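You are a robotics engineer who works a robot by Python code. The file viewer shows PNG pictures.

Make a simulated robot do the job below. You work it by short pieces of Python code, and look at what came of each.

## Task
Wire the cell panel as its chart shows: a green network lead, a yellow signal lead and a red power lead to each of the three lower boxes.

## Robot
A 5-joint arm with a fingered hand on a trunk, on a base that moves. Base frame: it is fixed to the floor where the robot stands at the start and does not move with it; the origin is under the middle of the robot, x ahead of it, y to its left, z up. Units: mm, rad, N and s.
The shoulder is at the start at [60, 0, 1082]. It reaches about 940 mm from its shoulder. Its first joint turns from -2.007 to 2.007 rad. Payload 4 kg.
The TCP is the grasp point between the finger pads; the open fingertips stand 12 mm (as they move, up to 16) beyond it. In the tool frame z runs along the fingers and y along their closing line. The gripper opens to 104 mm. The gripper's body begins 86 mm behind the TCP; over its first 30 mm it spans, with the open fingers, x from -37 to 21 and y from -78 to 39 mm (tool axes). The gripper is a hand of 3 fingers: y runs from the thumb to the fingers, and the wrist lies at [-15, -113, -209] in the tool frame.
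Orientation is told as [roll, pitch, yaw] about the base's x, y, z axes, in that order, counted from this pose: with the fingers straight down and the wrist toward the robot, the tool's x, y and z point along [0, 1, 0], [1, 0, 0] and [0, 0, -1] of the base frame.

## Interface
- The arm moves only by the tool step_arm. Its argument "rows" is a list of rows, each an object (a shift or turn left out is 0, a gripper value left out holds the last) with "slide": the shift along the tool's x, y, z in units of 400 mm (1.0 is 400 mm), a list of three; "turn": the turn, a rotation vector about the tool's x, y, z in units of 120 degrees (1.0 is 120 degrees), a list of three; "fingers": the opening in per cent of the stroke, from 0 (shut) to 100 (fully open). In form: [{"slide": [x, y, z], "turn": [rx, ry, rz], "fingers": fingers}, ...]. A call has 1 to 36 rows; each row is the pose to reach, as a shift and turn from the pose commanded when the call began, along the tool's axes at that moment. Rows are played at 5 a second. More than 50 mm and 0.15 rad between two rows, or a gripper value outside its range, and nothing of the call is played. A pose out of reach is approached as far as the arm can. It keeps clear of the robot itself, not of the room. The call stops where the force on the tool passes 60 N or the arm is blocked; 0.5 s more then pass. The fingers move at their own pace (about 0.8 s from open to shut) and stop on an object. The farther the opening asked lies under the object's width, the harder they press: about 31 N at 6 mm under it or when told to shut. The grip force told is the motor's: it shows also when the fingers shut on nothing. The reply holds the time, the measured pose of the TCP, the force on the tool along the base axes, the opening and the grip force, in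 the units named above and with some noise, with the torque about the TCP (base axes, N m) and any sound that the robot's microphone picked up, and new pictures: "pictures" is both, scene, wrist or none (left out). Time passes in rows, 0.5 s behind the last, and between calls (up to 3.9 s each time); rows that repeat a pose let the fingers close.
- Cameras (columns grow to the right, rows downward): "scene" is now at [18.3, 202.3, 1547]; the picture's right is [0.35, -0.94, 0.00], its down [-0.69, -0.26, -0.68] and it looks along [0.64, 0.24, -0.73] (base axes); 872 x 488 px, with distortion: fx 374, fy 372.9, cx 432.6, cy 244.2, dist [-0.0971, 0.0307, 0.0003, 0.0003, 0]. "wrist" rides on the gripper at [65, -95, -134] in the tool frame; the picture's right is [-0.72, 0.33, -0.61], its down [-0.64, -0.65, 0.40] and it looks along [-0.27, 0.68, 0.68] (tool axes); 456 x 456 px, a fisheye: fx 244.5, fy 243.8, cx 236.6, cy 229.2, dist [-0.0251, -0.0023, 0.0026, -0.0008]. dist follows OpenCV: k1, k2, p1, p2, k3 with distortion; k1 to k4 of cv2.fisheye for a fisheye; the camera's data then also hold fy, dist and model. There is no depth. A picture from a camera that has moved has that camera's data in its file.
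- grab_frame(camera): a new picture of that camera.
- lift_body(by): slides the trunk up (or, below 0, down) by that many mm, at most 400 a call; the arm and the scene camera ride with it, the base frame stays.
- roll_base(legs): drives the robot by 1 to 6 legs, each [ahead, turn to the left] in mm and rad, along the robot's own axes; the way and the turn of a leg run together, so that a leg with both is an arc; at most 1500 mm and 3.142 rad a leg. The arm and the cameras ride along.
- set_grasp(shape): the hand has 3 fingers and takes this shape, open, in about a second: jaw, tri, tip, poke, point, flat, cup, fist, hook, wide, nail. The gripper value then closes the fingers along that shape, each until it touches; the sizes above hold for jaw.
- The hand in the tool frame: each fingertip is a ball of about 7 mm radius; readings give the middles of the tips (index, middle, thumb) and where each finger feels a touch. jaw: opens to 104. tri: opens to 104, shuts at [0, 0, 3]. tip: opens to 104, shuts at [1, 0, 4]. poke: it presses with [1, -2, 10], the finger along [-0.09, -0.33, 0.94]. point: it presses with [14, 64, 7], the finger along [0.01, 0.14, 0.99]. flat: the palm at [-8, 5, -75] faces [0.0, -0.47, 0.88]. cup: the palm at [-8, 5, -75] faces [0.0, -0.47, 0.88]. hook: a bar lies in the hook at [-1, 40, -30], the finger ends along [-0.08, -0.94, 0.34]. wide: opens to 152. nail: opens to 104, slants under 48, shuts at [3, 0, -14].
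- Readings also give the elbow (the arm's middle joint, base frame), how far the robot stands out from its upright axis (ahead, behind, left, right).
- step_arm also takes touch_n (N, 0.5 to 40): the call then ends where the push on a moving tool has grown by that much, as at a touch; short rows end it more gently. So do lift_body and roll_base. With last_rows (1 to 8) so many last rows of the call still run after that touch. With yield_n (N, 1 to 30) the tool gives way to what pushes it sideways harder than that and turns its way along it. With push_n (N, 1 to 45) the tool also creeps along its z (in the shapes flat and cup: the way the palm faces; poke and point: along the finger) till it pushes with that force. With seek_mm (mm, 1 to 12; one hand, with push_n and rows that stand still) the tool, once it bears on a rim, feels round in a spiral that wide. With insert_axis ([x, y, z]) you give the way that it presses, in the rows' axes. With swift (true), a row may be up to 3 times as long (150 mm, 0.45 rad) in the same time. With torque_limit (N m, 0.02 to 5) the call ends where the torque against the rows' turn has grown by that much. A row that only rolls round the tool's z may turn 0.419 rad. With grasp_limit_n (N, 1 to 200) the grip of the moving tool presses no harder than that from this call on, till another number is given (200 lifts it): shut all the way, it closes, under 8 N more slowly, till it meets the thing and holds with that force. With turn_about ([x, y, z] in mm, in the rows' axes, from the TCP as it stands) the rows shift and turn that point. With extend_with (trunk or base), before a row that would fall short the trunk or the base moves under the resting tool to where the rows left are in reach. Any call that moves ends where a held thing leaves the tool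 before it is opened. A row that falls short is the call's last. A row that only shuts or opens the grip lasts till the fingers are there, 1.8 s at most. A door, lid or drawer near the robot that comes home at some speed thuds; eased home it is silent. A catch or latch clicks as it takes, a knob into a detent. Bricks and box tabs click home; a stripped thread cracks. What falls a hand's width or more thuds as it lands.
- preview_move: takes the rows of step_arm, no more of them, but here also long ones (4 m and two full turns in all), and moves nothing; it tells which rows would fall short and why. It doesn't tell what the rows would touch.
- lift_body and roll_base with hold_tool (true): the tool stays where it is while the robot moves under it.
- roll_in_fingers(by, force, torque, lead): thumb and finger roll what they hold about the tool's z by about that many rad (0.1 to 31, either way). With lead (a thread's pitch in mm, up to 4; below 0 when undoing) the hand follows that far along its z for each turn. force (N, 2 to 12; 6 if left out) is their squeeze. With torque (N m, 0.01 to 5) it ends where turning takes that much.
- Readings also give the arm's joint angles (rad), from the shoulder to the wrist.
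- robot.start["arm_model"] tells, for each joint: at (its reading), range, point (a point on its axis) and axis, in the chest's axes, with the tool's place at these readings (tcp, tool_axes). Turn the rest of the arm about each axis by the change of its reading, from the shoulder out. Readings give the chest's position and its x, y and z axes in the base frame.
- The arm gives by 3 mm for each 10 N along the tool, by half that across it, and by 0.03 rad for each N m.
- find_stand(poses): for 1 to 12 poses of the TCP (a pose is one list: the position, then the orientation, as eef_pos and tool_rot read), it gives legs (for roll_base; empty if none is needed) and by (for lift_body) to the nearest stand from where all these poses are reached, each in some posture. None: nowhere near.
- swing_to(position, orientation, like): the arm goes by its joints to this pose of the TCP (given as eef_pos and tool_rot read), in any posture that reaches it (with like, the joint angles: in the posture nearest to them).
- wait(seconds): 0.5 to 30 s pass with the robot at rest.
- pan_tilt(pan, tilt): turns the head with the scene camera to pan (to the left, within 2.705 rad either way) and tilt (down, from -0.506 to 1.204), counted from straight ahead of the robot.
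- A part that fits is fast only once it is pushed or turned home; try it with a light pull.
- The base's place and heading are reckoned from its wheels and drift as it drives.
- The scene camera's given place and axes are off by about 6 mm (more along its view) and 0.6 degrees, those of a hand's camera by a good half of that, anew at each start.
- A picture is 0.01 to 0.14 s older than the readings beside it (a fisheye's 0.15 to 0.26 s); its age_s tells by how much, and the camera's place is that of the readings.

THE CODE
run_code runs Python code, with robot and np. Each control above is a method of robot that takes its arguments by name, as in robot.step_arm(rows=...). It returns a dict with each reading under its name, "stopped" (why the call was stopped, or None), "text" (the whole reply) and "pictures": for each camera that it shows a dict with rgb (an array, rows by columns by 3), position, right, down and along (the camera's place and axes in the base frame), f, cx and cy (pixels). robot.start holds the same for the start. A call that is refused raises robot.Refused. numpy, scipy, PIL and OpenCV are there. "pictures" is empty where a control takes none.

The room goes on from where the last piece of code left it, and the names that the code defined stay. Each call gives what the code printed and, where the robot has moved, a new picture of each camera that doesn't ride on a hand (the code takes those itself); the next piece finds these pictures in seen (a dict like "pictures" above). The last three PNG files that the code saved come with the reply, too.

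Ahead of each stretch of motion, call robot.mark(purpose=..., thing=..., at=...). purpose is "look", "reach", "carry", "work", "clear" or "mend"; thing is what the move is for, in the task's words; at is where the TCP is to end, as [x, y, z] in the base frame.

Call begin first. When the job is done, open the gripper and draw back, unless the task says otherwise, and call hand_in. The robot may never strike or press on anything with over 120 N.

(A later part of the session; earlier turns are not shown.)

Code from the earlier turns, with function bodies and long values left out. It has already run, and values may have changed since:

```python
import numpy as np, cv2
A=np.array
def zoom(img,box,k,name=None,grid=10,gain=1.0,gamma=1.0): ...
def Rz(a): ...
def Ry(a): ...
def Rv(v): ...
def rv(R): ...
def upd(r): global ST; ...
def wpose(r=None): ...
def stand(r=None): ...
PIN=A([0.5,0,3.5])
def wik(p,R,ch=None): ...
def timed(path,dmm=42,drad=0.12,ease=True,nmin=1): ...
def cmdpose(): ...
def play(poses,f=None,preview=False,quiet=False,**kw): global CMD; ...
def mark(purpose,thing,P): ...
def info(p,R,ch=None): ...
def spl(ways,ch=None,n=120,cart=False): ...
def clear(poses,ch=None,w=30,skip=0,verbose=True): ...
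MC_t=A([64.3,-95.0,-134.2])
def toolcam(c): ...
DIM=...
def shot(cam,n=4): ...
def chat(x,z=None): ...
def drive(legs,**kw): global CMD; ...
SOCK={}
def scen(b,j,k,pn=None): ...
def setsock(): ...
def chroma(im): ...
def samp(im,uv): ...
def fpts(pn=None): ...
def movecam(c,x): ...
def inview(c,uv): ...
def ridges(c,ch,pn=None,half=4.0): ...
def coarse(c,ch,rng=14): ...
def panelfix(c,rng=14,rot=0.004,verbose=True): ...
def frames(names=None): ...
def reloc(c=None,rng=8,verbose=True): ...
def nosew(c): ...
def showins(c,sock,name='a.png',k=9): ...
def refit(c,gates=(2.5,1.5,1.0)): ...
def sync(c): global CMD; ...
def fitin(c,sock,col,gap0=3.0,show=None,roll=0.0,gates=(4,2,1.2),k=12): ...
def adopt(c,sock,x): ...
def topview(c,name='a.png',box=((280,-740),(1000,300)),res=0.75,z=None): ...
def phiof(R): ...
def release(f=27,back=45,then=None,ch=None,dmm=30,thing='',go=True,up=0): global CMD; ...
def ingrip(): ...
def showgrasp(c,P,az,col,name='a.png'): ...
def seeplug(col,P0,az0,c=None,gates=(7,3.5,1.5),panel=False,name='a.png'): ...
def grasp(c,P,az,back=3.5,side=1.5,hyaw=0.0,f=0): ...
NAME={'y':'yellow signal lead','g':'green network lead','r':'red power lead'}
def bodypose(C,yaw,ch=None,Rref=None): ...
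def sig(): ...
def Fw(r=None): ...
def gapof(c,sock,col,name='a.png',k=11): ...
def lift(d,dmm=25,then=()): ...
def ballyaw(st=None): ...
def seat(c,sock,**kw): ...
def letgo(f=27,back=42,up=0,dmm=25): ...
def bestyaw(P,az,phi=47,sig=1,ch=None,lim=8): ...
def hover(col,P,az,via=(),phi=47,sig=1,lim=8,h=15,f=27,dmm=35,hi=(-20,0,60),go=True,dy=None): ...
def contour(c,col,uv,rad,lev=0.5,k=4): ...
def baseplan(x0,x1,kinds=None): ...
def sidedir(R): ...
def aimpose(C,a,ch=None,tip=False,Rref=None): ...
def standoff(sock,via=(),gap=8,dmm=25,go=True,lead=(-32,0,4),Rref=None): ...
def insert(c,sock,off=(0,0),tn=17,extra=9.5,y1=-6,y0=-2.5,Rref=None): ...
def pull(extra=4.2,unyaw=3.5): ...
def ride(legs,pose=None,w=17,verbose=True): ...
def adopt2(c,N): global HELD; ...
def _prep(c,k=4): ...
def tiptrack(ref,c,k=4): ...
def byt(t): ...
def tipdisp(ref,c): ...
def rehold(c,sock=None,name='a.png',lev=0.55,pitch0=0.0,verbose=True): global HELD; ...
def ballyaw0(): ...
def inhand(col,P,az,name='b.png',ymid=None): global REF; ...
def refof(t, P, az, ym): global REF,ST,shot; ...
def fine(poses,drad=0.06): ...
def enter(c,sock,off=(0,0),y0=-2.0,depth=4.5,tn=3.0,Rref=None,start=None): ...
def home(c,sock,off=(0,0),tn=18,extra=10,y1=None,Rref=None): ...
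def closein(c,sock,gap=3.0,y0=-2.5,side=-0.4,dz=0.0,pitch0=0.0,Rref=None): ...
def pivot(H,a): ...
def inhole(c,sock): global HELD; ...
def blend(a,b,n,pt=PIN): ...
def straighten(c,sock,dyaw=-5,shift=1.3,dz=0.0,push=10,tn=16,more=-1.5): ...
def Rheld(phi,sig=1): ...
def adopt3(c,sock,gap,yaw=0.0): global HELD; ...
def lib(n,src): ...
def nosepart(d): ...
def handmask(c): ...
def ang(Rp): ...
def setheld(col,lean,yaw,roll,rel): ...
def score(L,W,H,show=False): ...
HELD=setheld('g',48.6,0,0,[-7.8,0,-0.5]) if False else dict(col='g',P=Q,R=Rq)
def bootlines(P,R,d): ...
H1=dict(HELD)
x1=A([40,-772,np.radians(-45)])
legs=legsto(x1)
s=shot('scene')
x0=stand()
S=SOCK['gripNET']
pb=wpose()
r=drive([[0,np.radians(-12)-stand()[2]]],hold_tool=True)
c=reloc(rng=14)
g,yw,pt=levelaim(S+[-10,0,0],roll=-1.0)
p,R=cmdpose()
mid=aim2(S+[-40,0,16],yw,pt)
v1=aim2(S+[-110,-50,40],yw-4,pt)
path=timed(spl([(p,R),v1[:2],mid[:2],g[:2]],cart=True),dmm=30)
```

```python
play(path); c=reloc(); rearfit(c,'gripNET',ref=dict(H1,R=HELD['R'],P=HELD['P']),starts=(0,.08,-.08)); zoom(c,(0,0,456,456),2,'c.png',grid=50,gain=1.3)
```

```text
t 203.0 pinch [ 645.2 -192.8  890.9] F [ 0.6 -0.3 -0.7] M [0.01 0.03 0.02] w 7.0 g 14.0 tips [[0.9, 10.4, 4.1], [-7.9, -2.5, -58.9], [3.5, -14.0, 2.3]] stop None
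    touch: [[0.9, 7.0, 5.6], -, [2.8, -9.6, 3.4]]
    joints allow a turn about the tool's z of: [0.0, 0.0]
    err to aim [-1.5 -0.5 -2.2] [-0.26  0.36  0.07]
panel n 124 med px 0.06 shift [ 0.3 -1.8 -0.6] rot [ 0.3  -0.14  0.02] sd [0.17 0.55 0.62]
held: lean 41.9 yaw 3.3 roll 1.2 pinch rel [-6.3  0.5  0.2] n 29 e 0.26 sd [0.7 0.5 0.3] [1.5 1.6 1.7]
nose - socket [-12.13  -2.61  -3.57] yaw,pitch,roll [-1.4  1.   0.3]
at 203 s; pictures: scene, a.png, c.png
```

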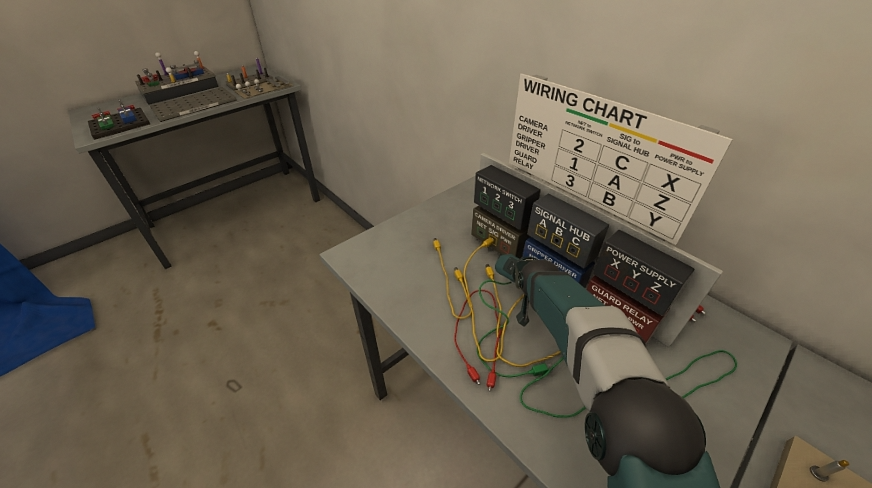

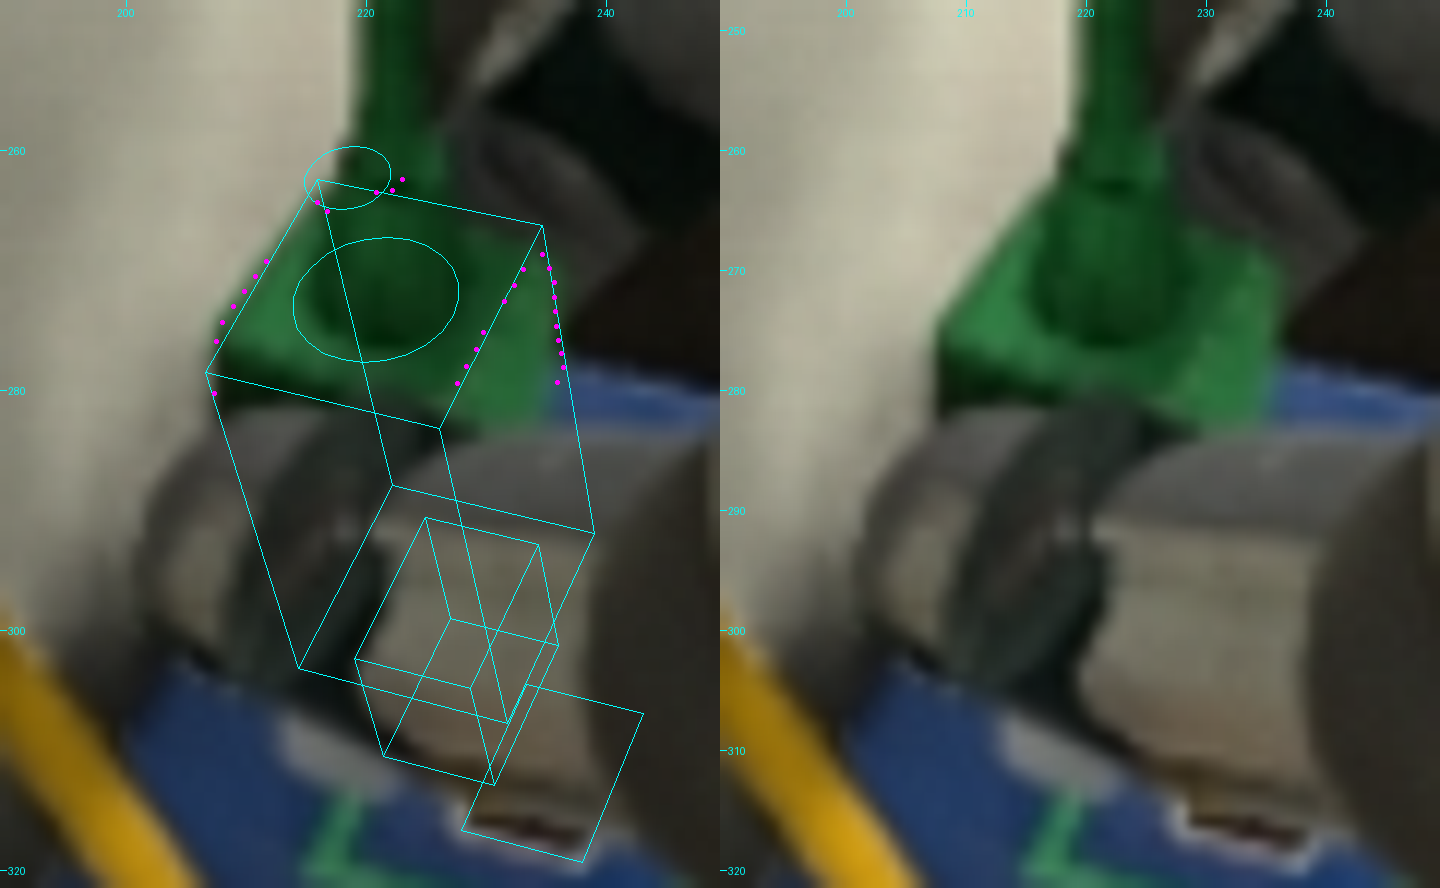

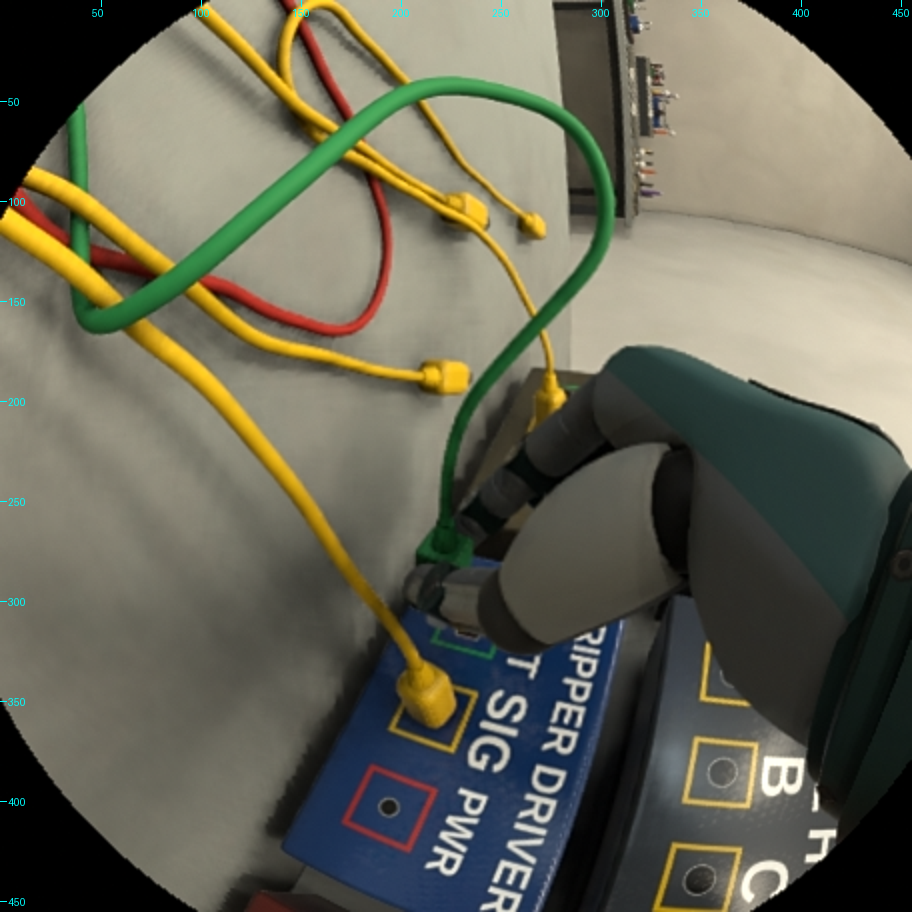

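```python
s35=open('lib35.py').read().replace("G=np.where(foot[:,None],S[:,3:-7]-S[:,7:-3],","Df=S[:,3:-7]-S[:,7:-3]; Df=Df*np.sign(Df[foot][:,len(tm)//4:-(len(tm)//4)].mean()); G=np.where(foot[:,None],Df,")
lib(37,s35+'''
def rearmask(c):
    tx,ty=proj(toolcam(c),A(c['st']['fingertips'][2]))
    def m(uv):
        x,y=uv.T; return ~(((np.hypot(x-tx-1,y-ty-1.5)<13.5)|((x>tx)&(y>ty-12.5))|(y>ty))&(y<ty+14+(x-tx)*.45))
    return m
'''+open('lib36.py').read().split('def rearmask')[0].split('def rearfit')[1].join(['def rearfit','']).replace("nose=False,boot=True","nose=nose,boot=True").replace("ref=None,","ref=None,nose=True,"))
for ln in (48,52,56):
  for yw_ in (2,7):
    Hs_=fakeheld('g',ln,-1,back=7,h=6.8); Hs_['R']=Hs_['R']@Rz(np.radians(-yw_))@Rv(A([np.radians(4),0,0])); Hs_['P']=PIN+[1.2,-0.5,0]+Hs_['R']@A([7.5,0,.5])
    rearfit(c,'gripNET',ref=Hs_,starts=(0,),prior=(1.5,.7,1.2,.08,.15,.1),name='a.png' if (ln,yw_)==(52,7) else 'z.png')
```

```text
held: lean 47.5 yaw 4.8 roll 6.6 pinch rel [-5.2  0.4  0.5] n 58 e 0.20 sd [0.8 0.5 0.3] [1.7 1.  0.7]
nose - socket [-13.44  -3.31  -7.01] yaw,pitch,roll [-3.  -4.5  5.3]
held: lean 48.2 yaw 4.9 roll 6.9 pinch rel [-5.2  0.4  0.6] n 60 e 0.20 sd [0.7 0.5 0.3] [1.7 1.  0.7]
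nose - socket [-13.47  -3.41  -7.47] yaw,pitch,roll [-3.2 -5.2  5.5]
held: lean 48.7 yaw 4.9 roll 7.3 pinch rel [-5.2  0.4  0.6] n 60 e 0.20 sd [0.8 0.5 0.3] [1.7 1.  0.7]
nose - socket [-13.51  -3.38  -7.83] yaw,pitch,roll [-3.1 -5.8  5.9]
held: lean 48.5 yaw 5.0 roll 7.0 pinch rel [-5.3  0.4  0.6] n 61 e 0.21 sd [0.7 0.5 0.3] [1.7 1.  0.7]
nose - socket [-13.47  -3.39  -7.66] yaw,pitch,roll [-3.2 -5.5  5.5]
held: lean 49.7 yaw 4.8 roll 7.8 pinch rel [-5.3  0.4  0.7] n 62 e 0.20 sd [0.8 0.5 0.2] [1.6 1.2 0.7]
nose - socket [-13.5   -3.3   -8.46] yaw,pitch,roll [-3.1 -6.7  6.3]
held: lean 50.1 yaw 10.1 roll 8.7 pinch rel [-6.4  0.8  0.9] n 62 e 0.18 sd [0.7 0.5 0.2] [1.7 0.6 0.7]
nose - socket [-12.83  -6.73  -8.92] yaw,pitch,roll [-8.4 -7.   6.5]
at 203 s; pictures: a.png, z.png
```

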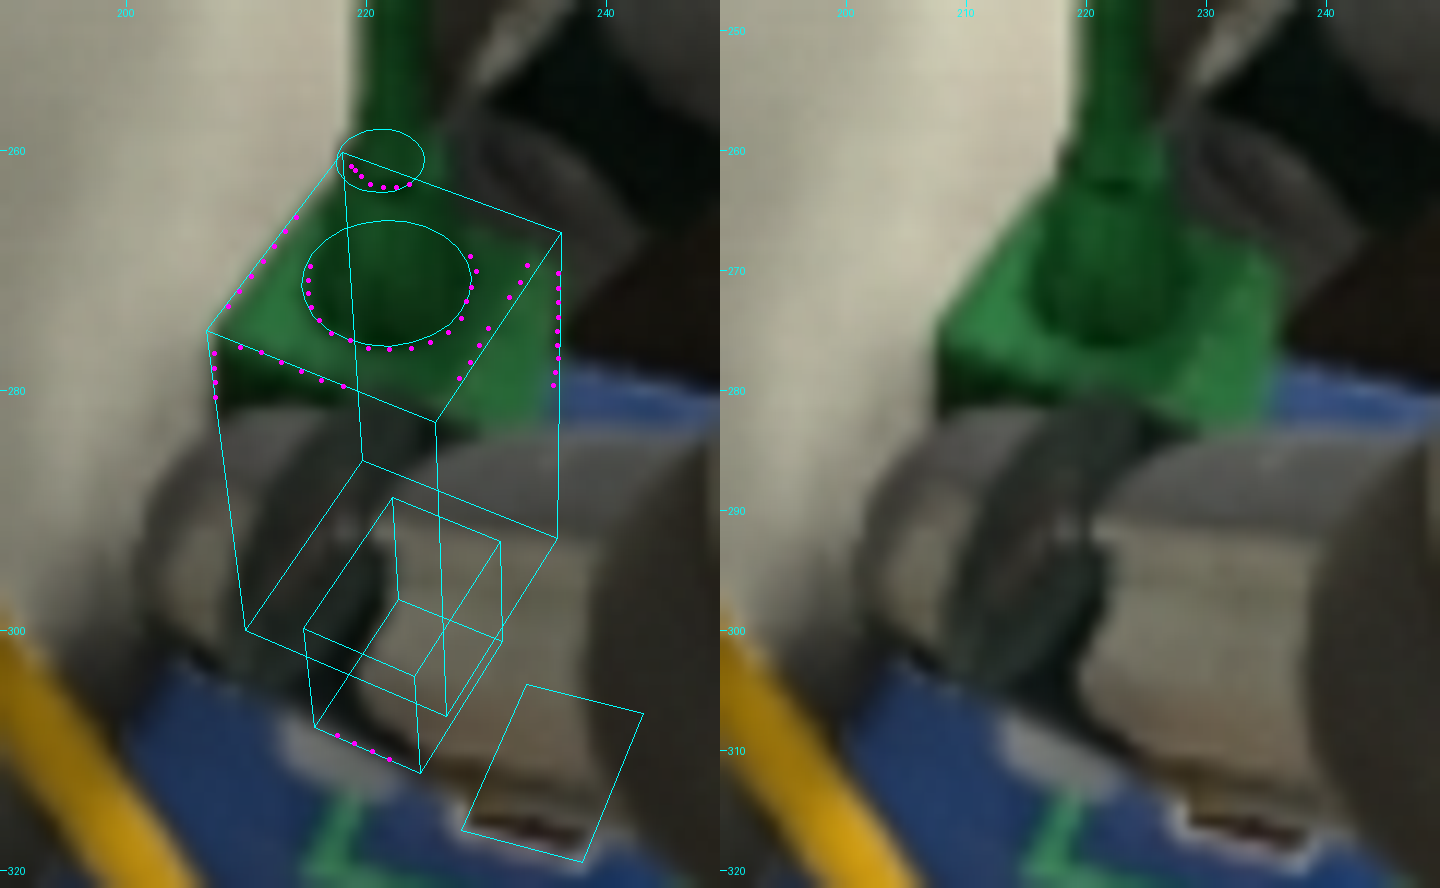

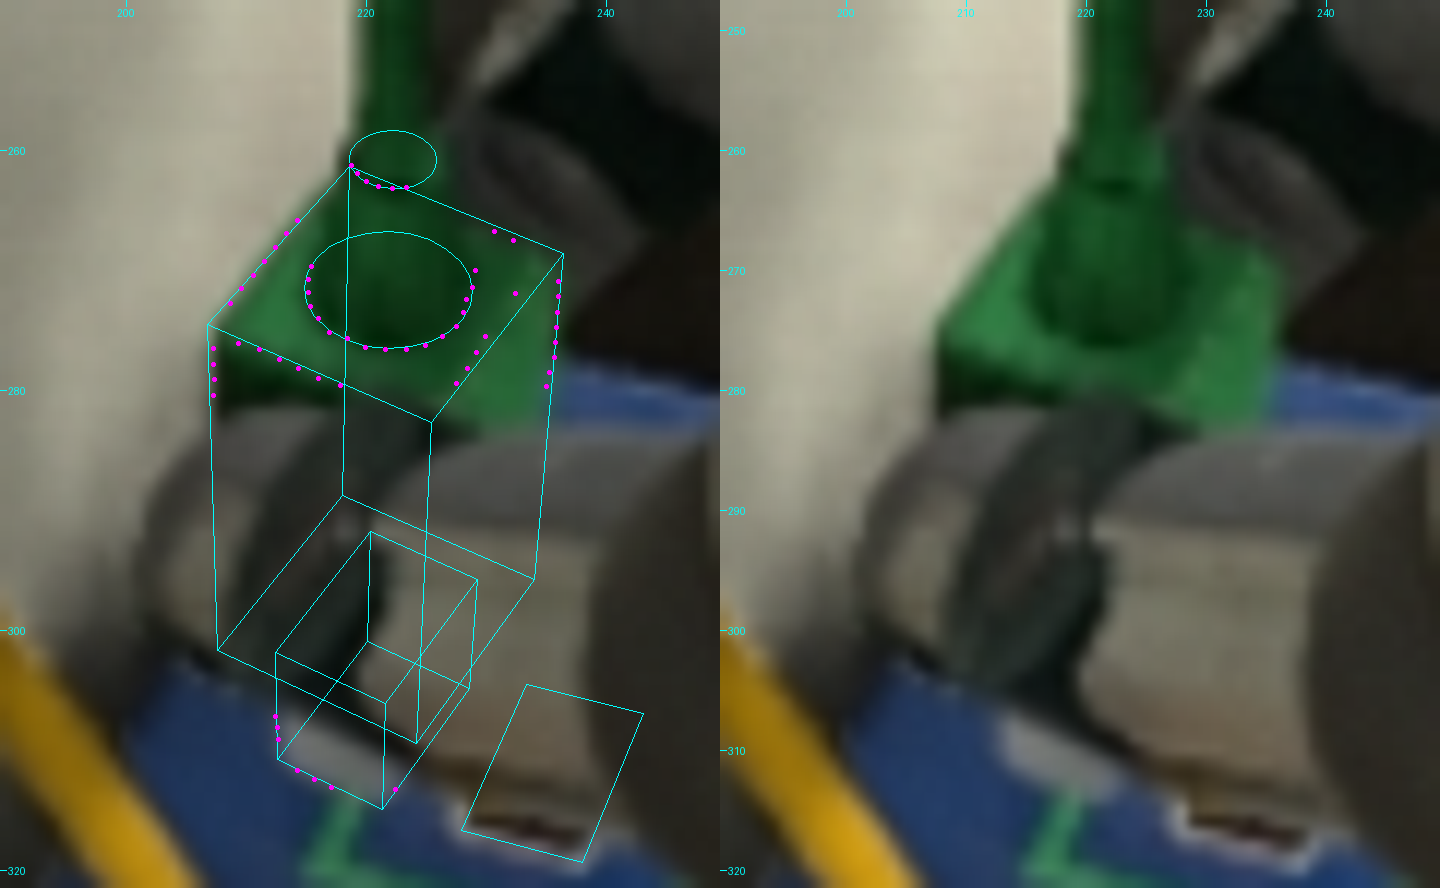

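```python
H2=dict(HELD); g,yw,pt=levelaim(S+[-3,0,0],roll=0.0,k=1.0); print(yw,pt,info(*g[:2]))
sync(c); m1=aim2(S+[-8,-1,-1],yw,pt)
path=timed(spl([cmdpose(),m1[:2],g[:2]],cart=True),dmm=8,drad=0.08); b,qm,rm=clear(path,w=17); assert rm<0.985
play(path); c=reloc(); rearfit(c,'gripNET',ref=H2,starts=(0,.07,-.07),prior=(1.0,.6,.8,.06,.12,.08))
```

```text
-0.931044426591388 0.931044426591388 q [-1.06  1.13  0.92  0.17 -1.23] err -0.000 reach 0.938 margin 0.89
clear {'table': (33.4, 1, 0), 'boxes': (21.8, 5, 1)} qmargin 0.89 reach 0.938
t 204.8 pinch [ 655.4 -191.3  897. ] F [-0.2 -0.4 -0.3] M [ 0.01  0.   -0.02] w 8.2 g 13.6 tips [[5.2, 10.2, 5.3], [-7.9, -2.5, -58.9], [-1.4, -13.5, 2.9]] stop None
    touch: [[3.9, 5.8, 4.3], -, [1.0, -8.5, 2.7]]
    joints allow a turn about the tool's z of: [0.0, 0.0]
    err to aim [0.5 0.9 2.8] [-0.26  0.26  0.08]
panel n 133 med px 0.05 shift [-0.  -1.1 -1.5] rot [ 0.2  -0.01  0.14] sd [0.17 0.27 0.35]
held: lean 48.6 yaw 7.3 roll 6.6 pinch rel [-6.3  0.8  1.3] n 34 e 0.17 sd [0.5 0.4 0.3] [2.1 1.1 0.8]
nose - socket [-2.92  3.23  0.92] yaw,pitch,roll [ 2.1  1.9 -2.1]
at 205 s; pictures: scene, a.png
```

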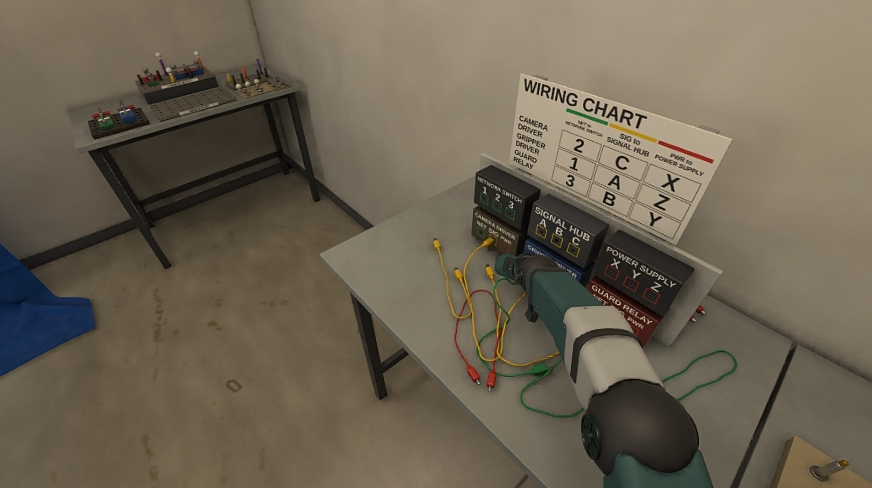

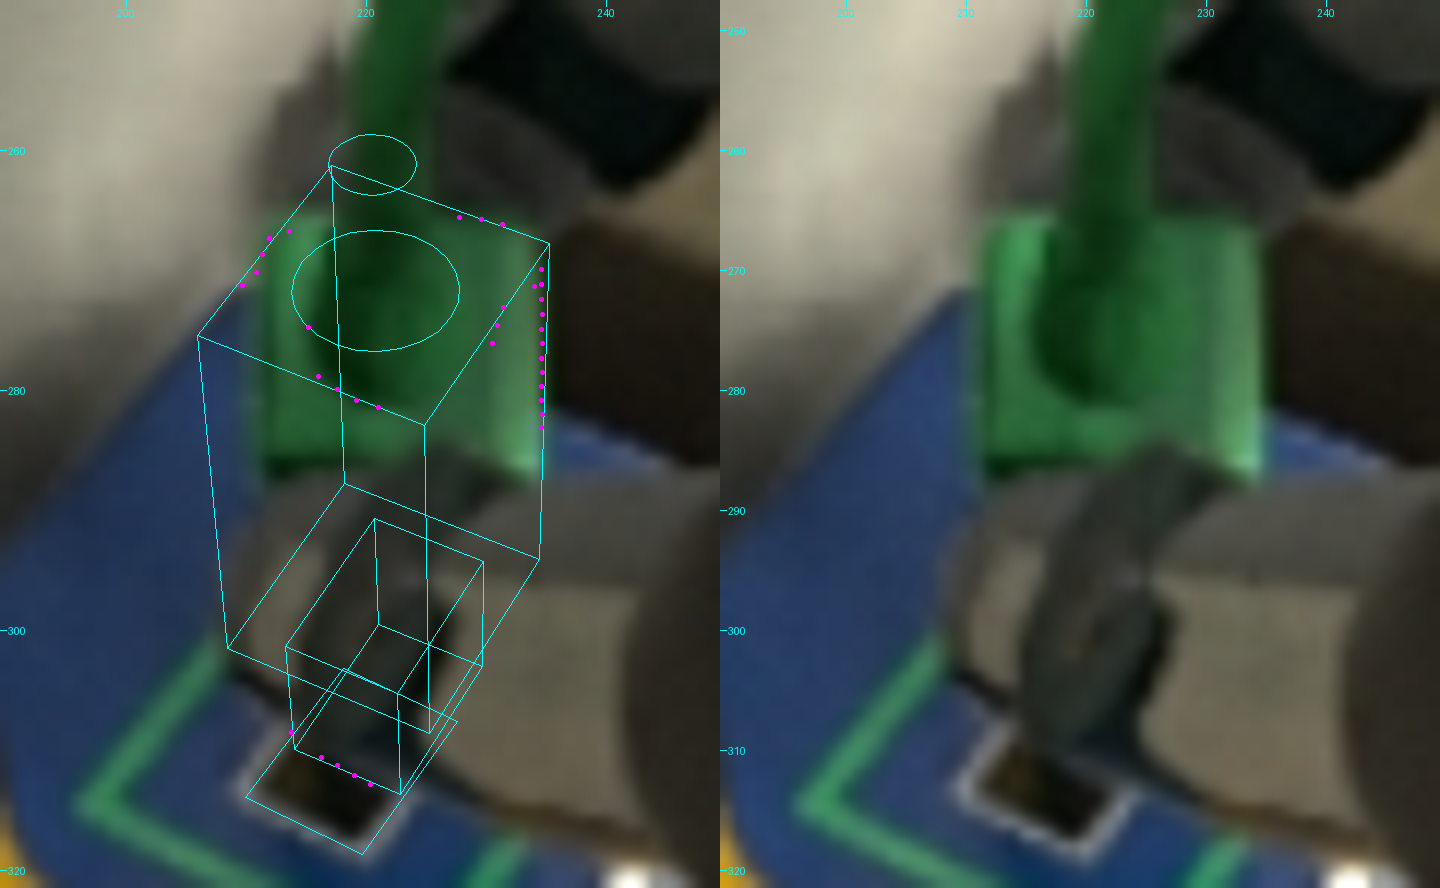

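```python
best=None
for th in (-15,-22,-29,-36):
  for dl in (-5,0,5):
    Rn=Rz(np.radians(th))@H2['R']; 
    for sgn in (1,-1):
        Rn=Ry(np.radians(dl))@Rz(np.radians(th*sgn))@H2['R']; m0=A([1.9,-1.0,3.7]); Pn=m0+Rn@(H2['R'].T@(H2['P']-A([2.2,-1.0,3.4])))
        (Q,Rq),x,K,e,sd=edgefit(toolcam(c),Pn,Rn,DIM['g'],E6,iters=(3,2,1.3,1.0),prior=A([1.2,.8,1,.1,.1,.1]),mask=rearmask(c),nose=False,boot=True)
        sc=len(K)*(1-e/.8)
        if best is None or sc>best[0]: best=(sc,Q,Rq,th*sgn,dl)
print(best[0],best[3:]); H3=dict(col='g',P=best[1],R=best[2]); rearfit(c,'gripNET',ref=H3,starts=(0,),nose=False,prior=(1.0,.6,.8,.08,.1,.08))
print('turn from the earlier state',np.degrees(rv(HELD['R']@H2['R'].T)).round(1))
zoom(c,(120,180,320,380),5,'b.png',grid=20,gain=1.5)
```

```text
38.98764531060473 (-22, 0)
held: lean 51.5 yaw -7.5 roll -13.2 pinch rel [-6.6  0.6 -0.2] n 48 e 0.15 sd [0.8 0.4 0.1] [1.2 0.7 1.6]
nose - socket [-3.89 11.7  -0.32] yaw,pitch,roll [ 16.3  -3.2 -21.8]
turn from the earlier state [  0.6   1.8 -28.1]
at 205 s; pictures: a.png, b.png
```

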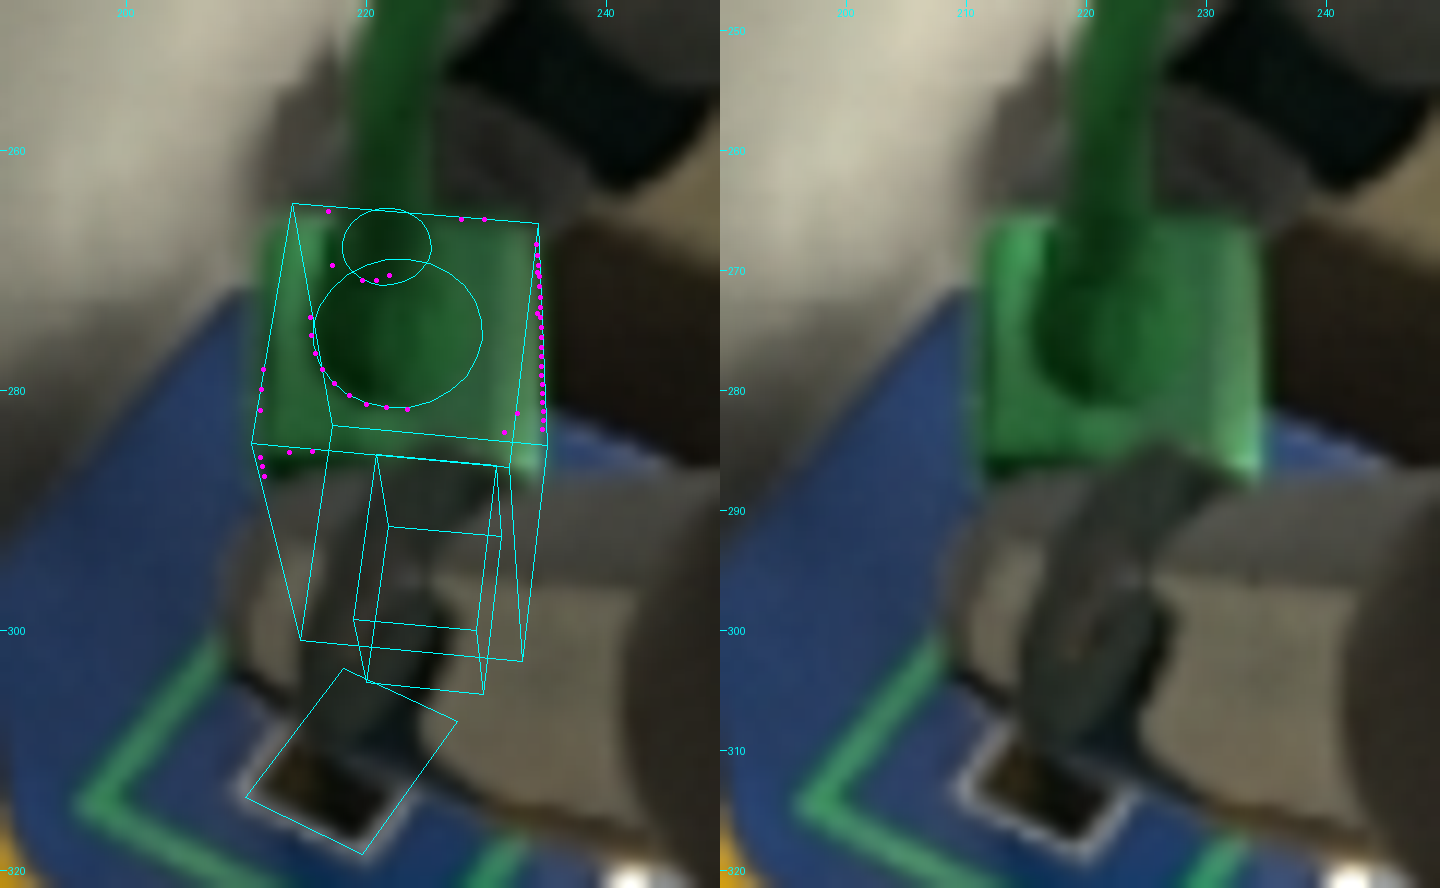

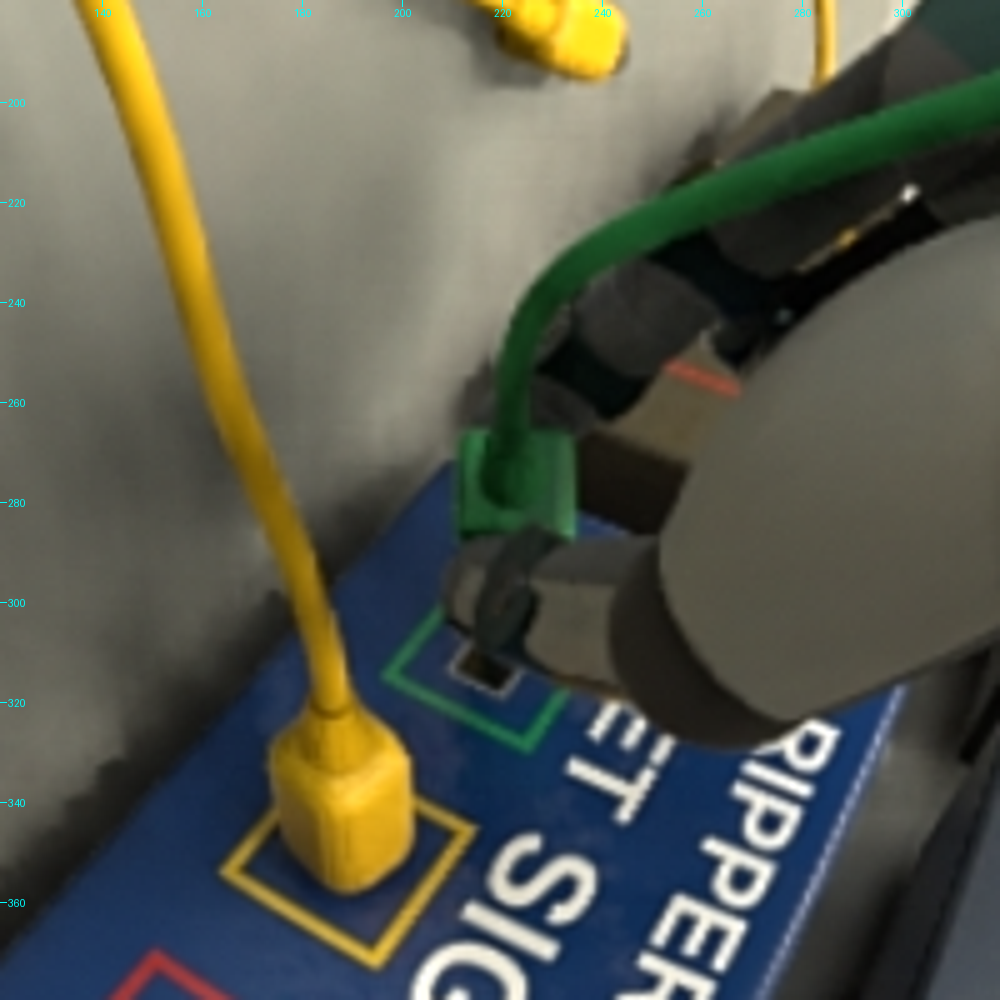

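```python
zoom(c,(0,0,456,456),2,'a.png',grid=50,gain=1.4); s=shot('scene'); zoom(s,(420,220,640,420),5,'b.png',grid=20,gain=1.6)
g,yw,pt=None,0,0
for yw,pt in ((0,0),(3,0),(0,-3),(0,3)):
    g=aim2(S+[0,0,0],yw,pt); print(yw,pt,np.degrees(g[2]).round(1),info(*g[:2]))
```

```text
Traceback (most recent call last):
  File "code129", line 4, in <module>
    g=aim2(S+[0,0,0],yw,pt); print(yw,pt,np.degrees(g[2]).round(1),info(*g[:2]))
                                                    ~^^^
TypeError: 'NoneType' object is not subscriptable
at 205 s; pictures: a.png, b.png
```

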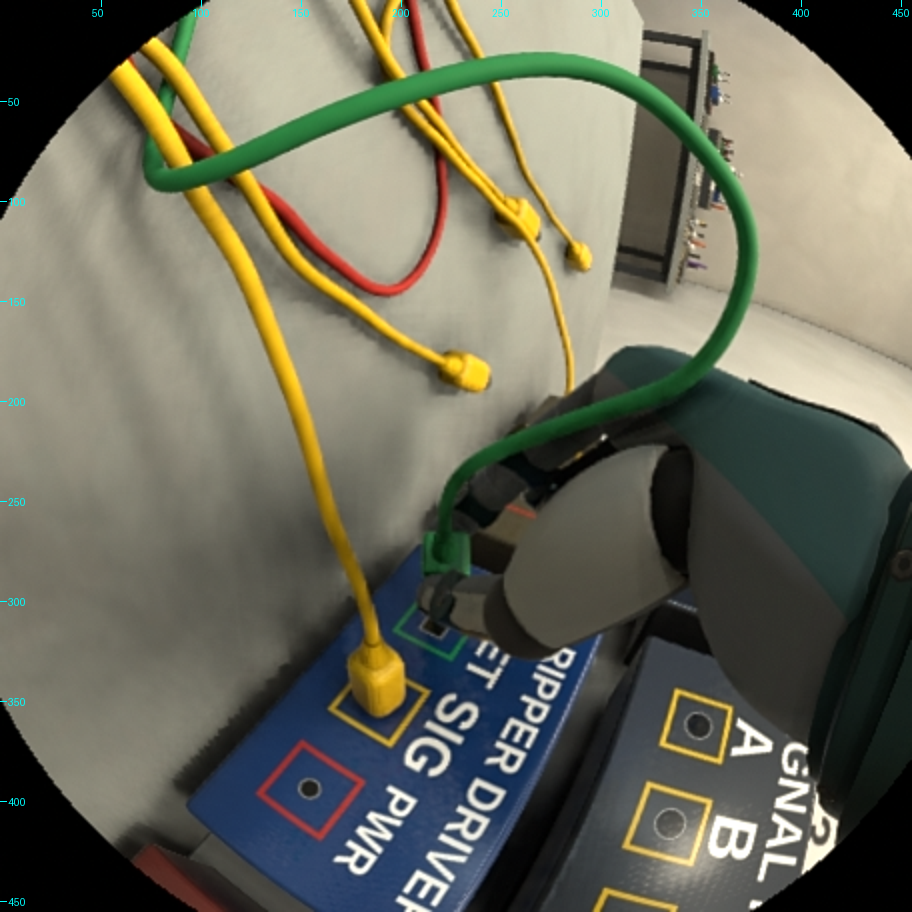

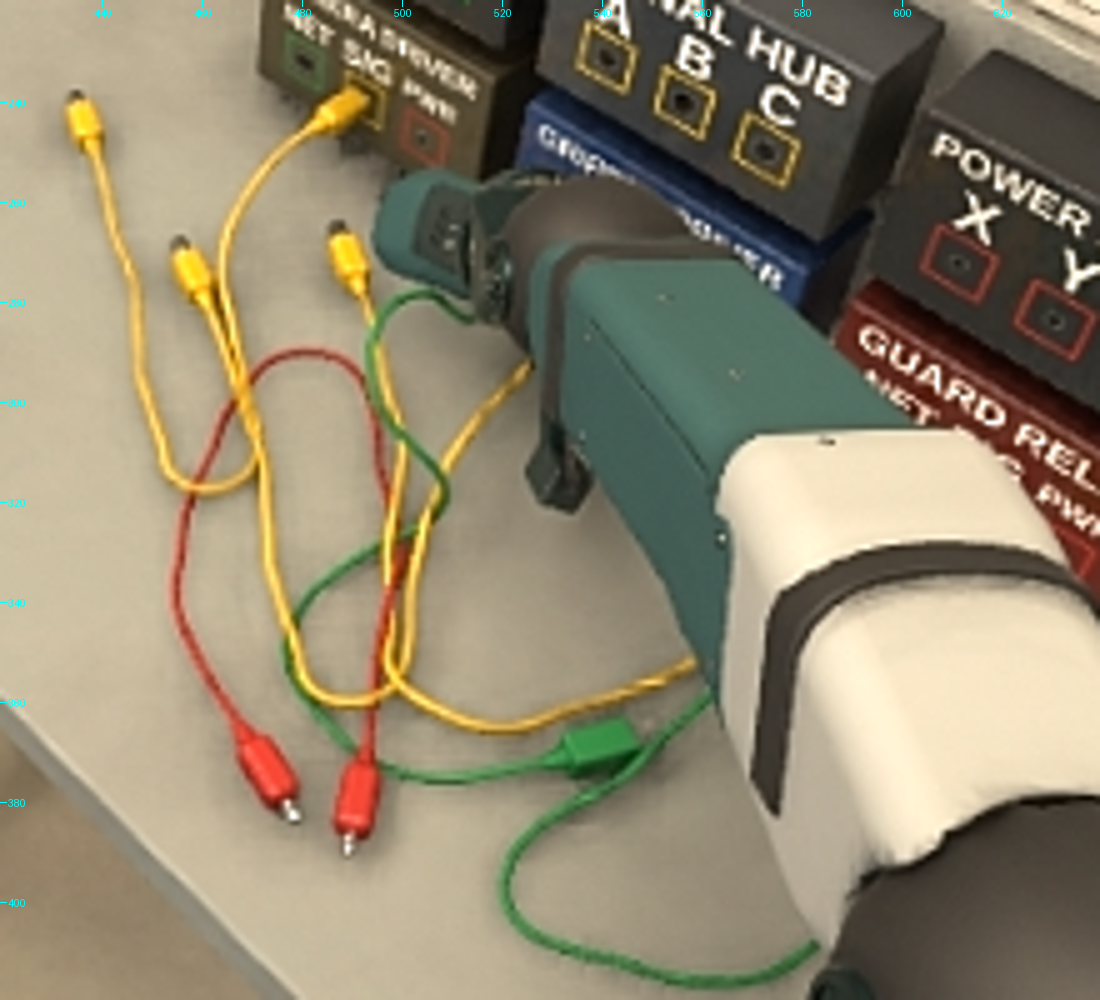

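```python
mark('mend',NAME['g'],S+[-30,0,0])
ok=nudge(c,[(0,-4,0,0),(0.5,-8,0,0),(1.5,-10,0,0),(3,-10.5,0,0),(4.5,-10.5,0,0),(6,-10.5,0,0),(7.5,-10.5,0,0),(9,-10.5,0,0)],tn=5)
c=reloc(); print('pinch',(c['tool'][0]+c['tool'][1]@PIN).round(1)); H3=dict(HELD); rearfit(c,'gripNET',ref=H3,starts=(0,.08,-.08),nose=False,prior=(1.0,.6,.8,.1,.12,.1))
```

```text
hand turns [-0.3 -0.3 -0.5]
t 207.0 pinch [ 658.3 -201.9  896.7] F [-3.4  0.5 -0.1] M [ 0.02 -0.02 -0.03] w 7.0 g 23.2 tips [[0.6, 11.4, 5.2], [-7.9, -2.5, -58.9], [3.5, -13.0, 2.2]] stop stopped in row 8: the force on the tool changed by as much as was asked; the commanded pose now lies on the row's line, as far along as the tool got
    touch: [[0.2, 7.9, 4.8], -, [3.7, -7.9, 2.9]]
    joints allow a turn about the tool's z of: [0.0, 0.0]
    stopped in row 8: the force on the tool changed by as much as was asked; the commanded pose now lies on the row's line, as far along as the tool got
    err to aim [-5.7 -0.8  1.7] [-0.2   0.28  0.16]
panel n 120 med px 0.05 shift [0.1 1.4 0.5] rot [ 0.25 -0.09  0.02] sd [0.2  0.41 0.47]
pinch [ 658.4 -201.7  896. ]
held: lean 49.4 yaw -8.8 roll -1.8 pinch rel [-5.6  0.2  0.2] n 32 e 0.20 sd [0.8 0.5 0.2] [2.1 1.  1.5]
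nose - socket [-1.7   1.24  1.25] yaw,pitch,roll [ 17.5  -1.2 -10.9]
at 207 s; pictures: scene, a.png
```

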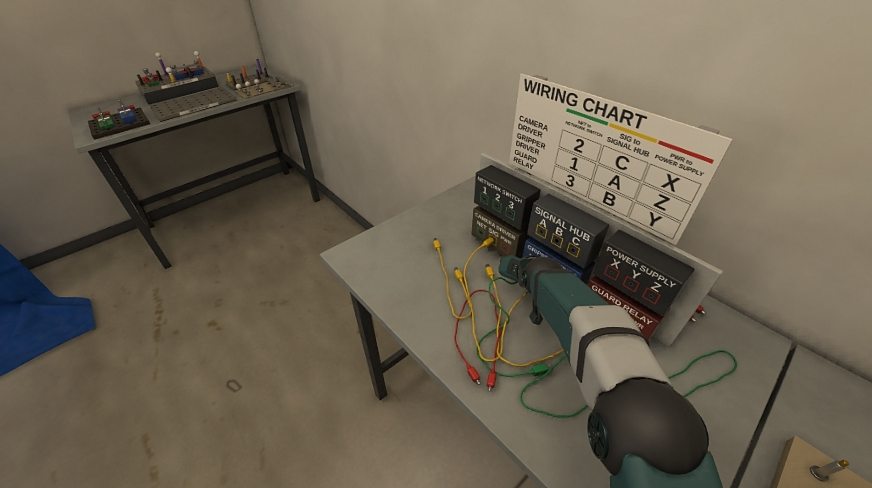

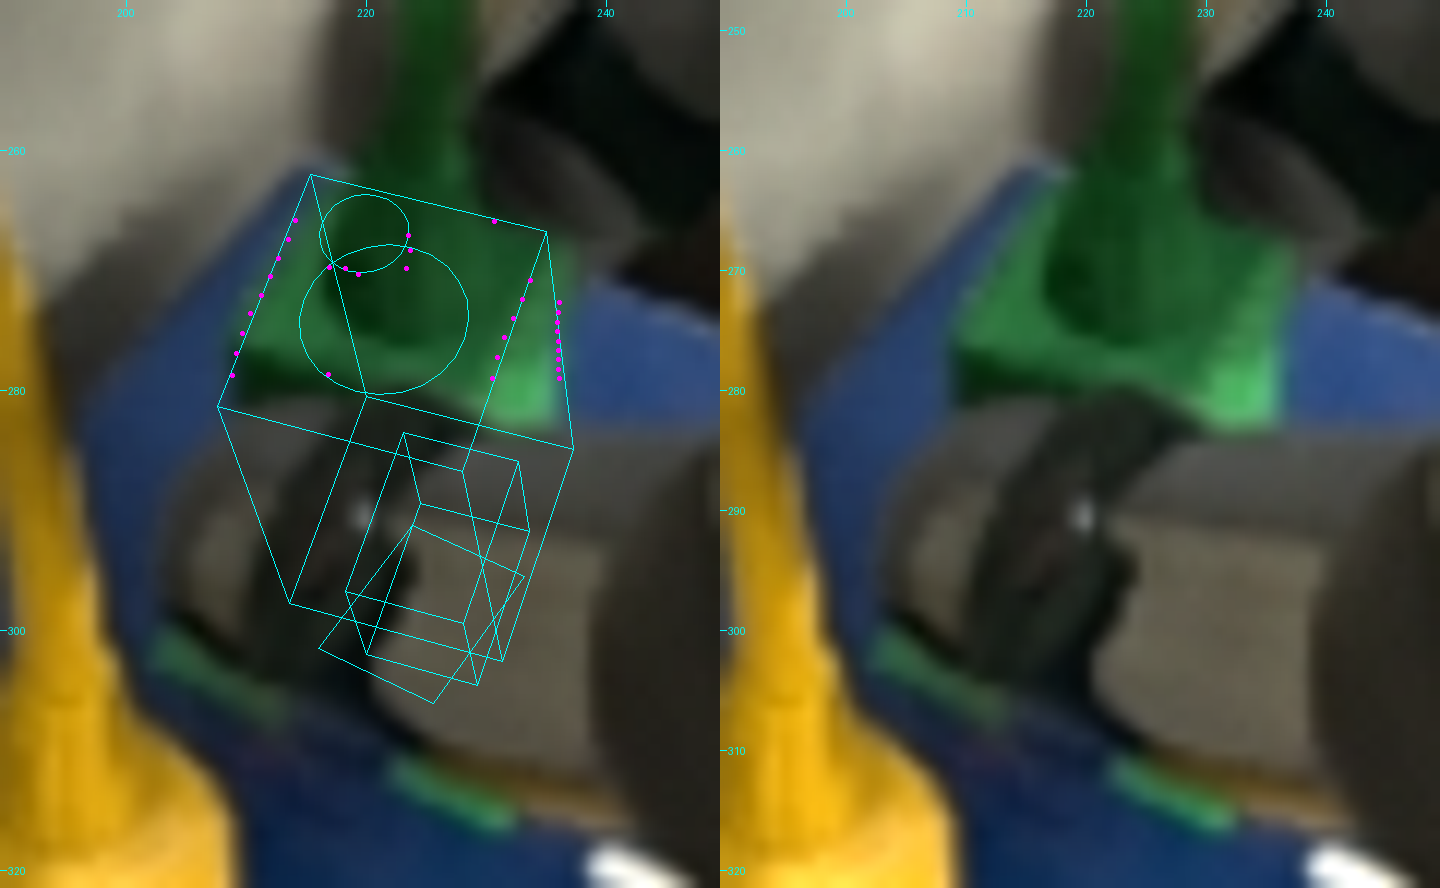

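```python
rearfit(c,'gripNET',ref=H2,starts=(0,-.08),nose=False,prior=(1.0,.6,.8,.06,.12,.08)); H4=dict(HELD)
zoom(c,(200,292,236,320),24,'b.png',grid=4,gain=3.0)
```

```text
held: lean 50.7 yaw 8.9 roll 6.4 pinch rel [-5.9  0.4  0.2] n 46 e 0.20 sd [0.6 0.5 0.3] [1.5 1.7 1.8]
nose - socket [ 0.03 -8.69  2.03] yaw,pitch,roll [-0.1  0.3 -2.7]
at 207 s; pictures: a.png, b.png
```

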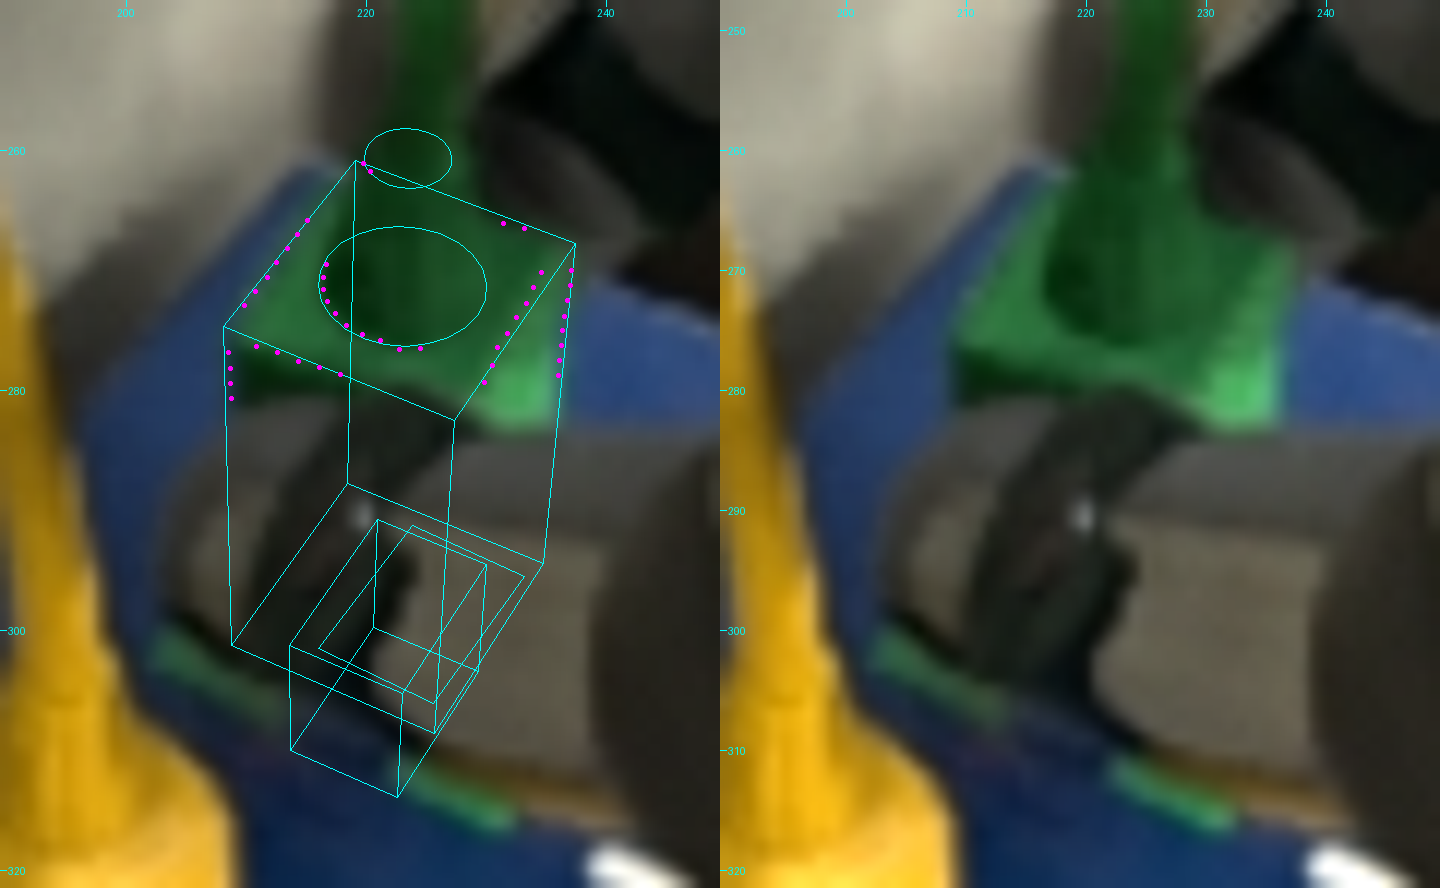

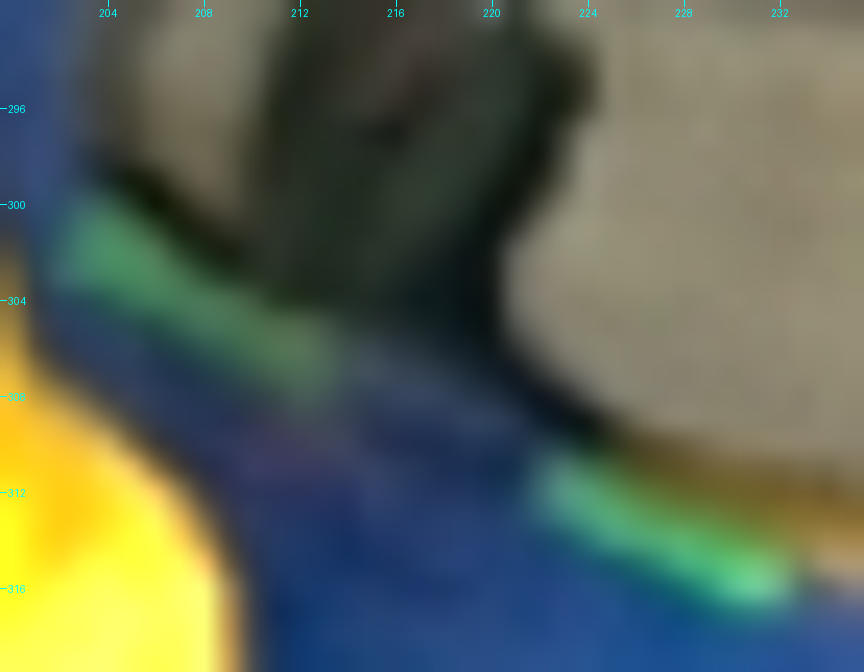

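```python
mark('work',NAME['g'],S+[-24,0,0])
ok=nudge(c,[(-0.5,1.5,-0.8,0),(-0.5,3.5,-1.5,0),(-0.5,5.5,-1.7,0),(-0.4,7.2,-1.7,0),(0,8.5,-1.7,0),(1,9.2,-1.7,0),(2.3,9.2,-1.7,0),(3.7,9.0,-1.7,0),(5,9.0,-1.7,0)],tn=5)
c=reloc(); print('pinch',(c['tool'][0]+c['tool'][1]@PIN).round(1)); rearfit(c,'gripNET',ref=H4,starts=(0,.08,-.08),nose=False,prior=(1.0,.6,.8,.1,.12,.1))
```

```text
hand turns [0.  0.1 0.1]
t 209.2 pinch [ 658.8 -192.7  896.6] F [-4.9 -0.6 -0.2] M [-0.01 -0.01 -0.06] w 6.1 g 31.1 tips [[0.6, 11.4, 5.2], [-7.9, -2.5, -58.9], [5.0, -12.7, 2.8]] stop stopped in row 8: the force on the tool changed by as much as was asked; the commanded pose now lies on the row's line, as far along as the tool got
    touch: [[1.0, 8.0, 3.4], -, [4.8, -8.1, 3.2]]
    joints allow a turn about the tool's z of: [0.0, 0.0]
    stopped in row 8: the force on the tool changed by as much as was asked; the commanded pose now lies on the row's line, as far along as the tool got
    err to aim [-4.6  0.   2.3] [-0.11  0.46  0.02]
panel n 124 med px 0.04 shift [ 0.2 -1.2 -0.4] rot [ 0.16 -0.06 -0.2 ] sd [0.2  0.41 0.39]
pinch [ 659.7 -193.8  894.7]
held: lean 47.2 yaw 12.9 roll 7.4 pinch rel [-4.6 -0.   0.1] n 45 e 0.20 sd [0.6 0.5 0.3] [1.6 1.4 1.8]
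nose - socket [-0.14 -2.26  2.85] yaw,pitch,roll [-3.6  4.  -0.8]
at 209 s; pictures: scene, a.png
```

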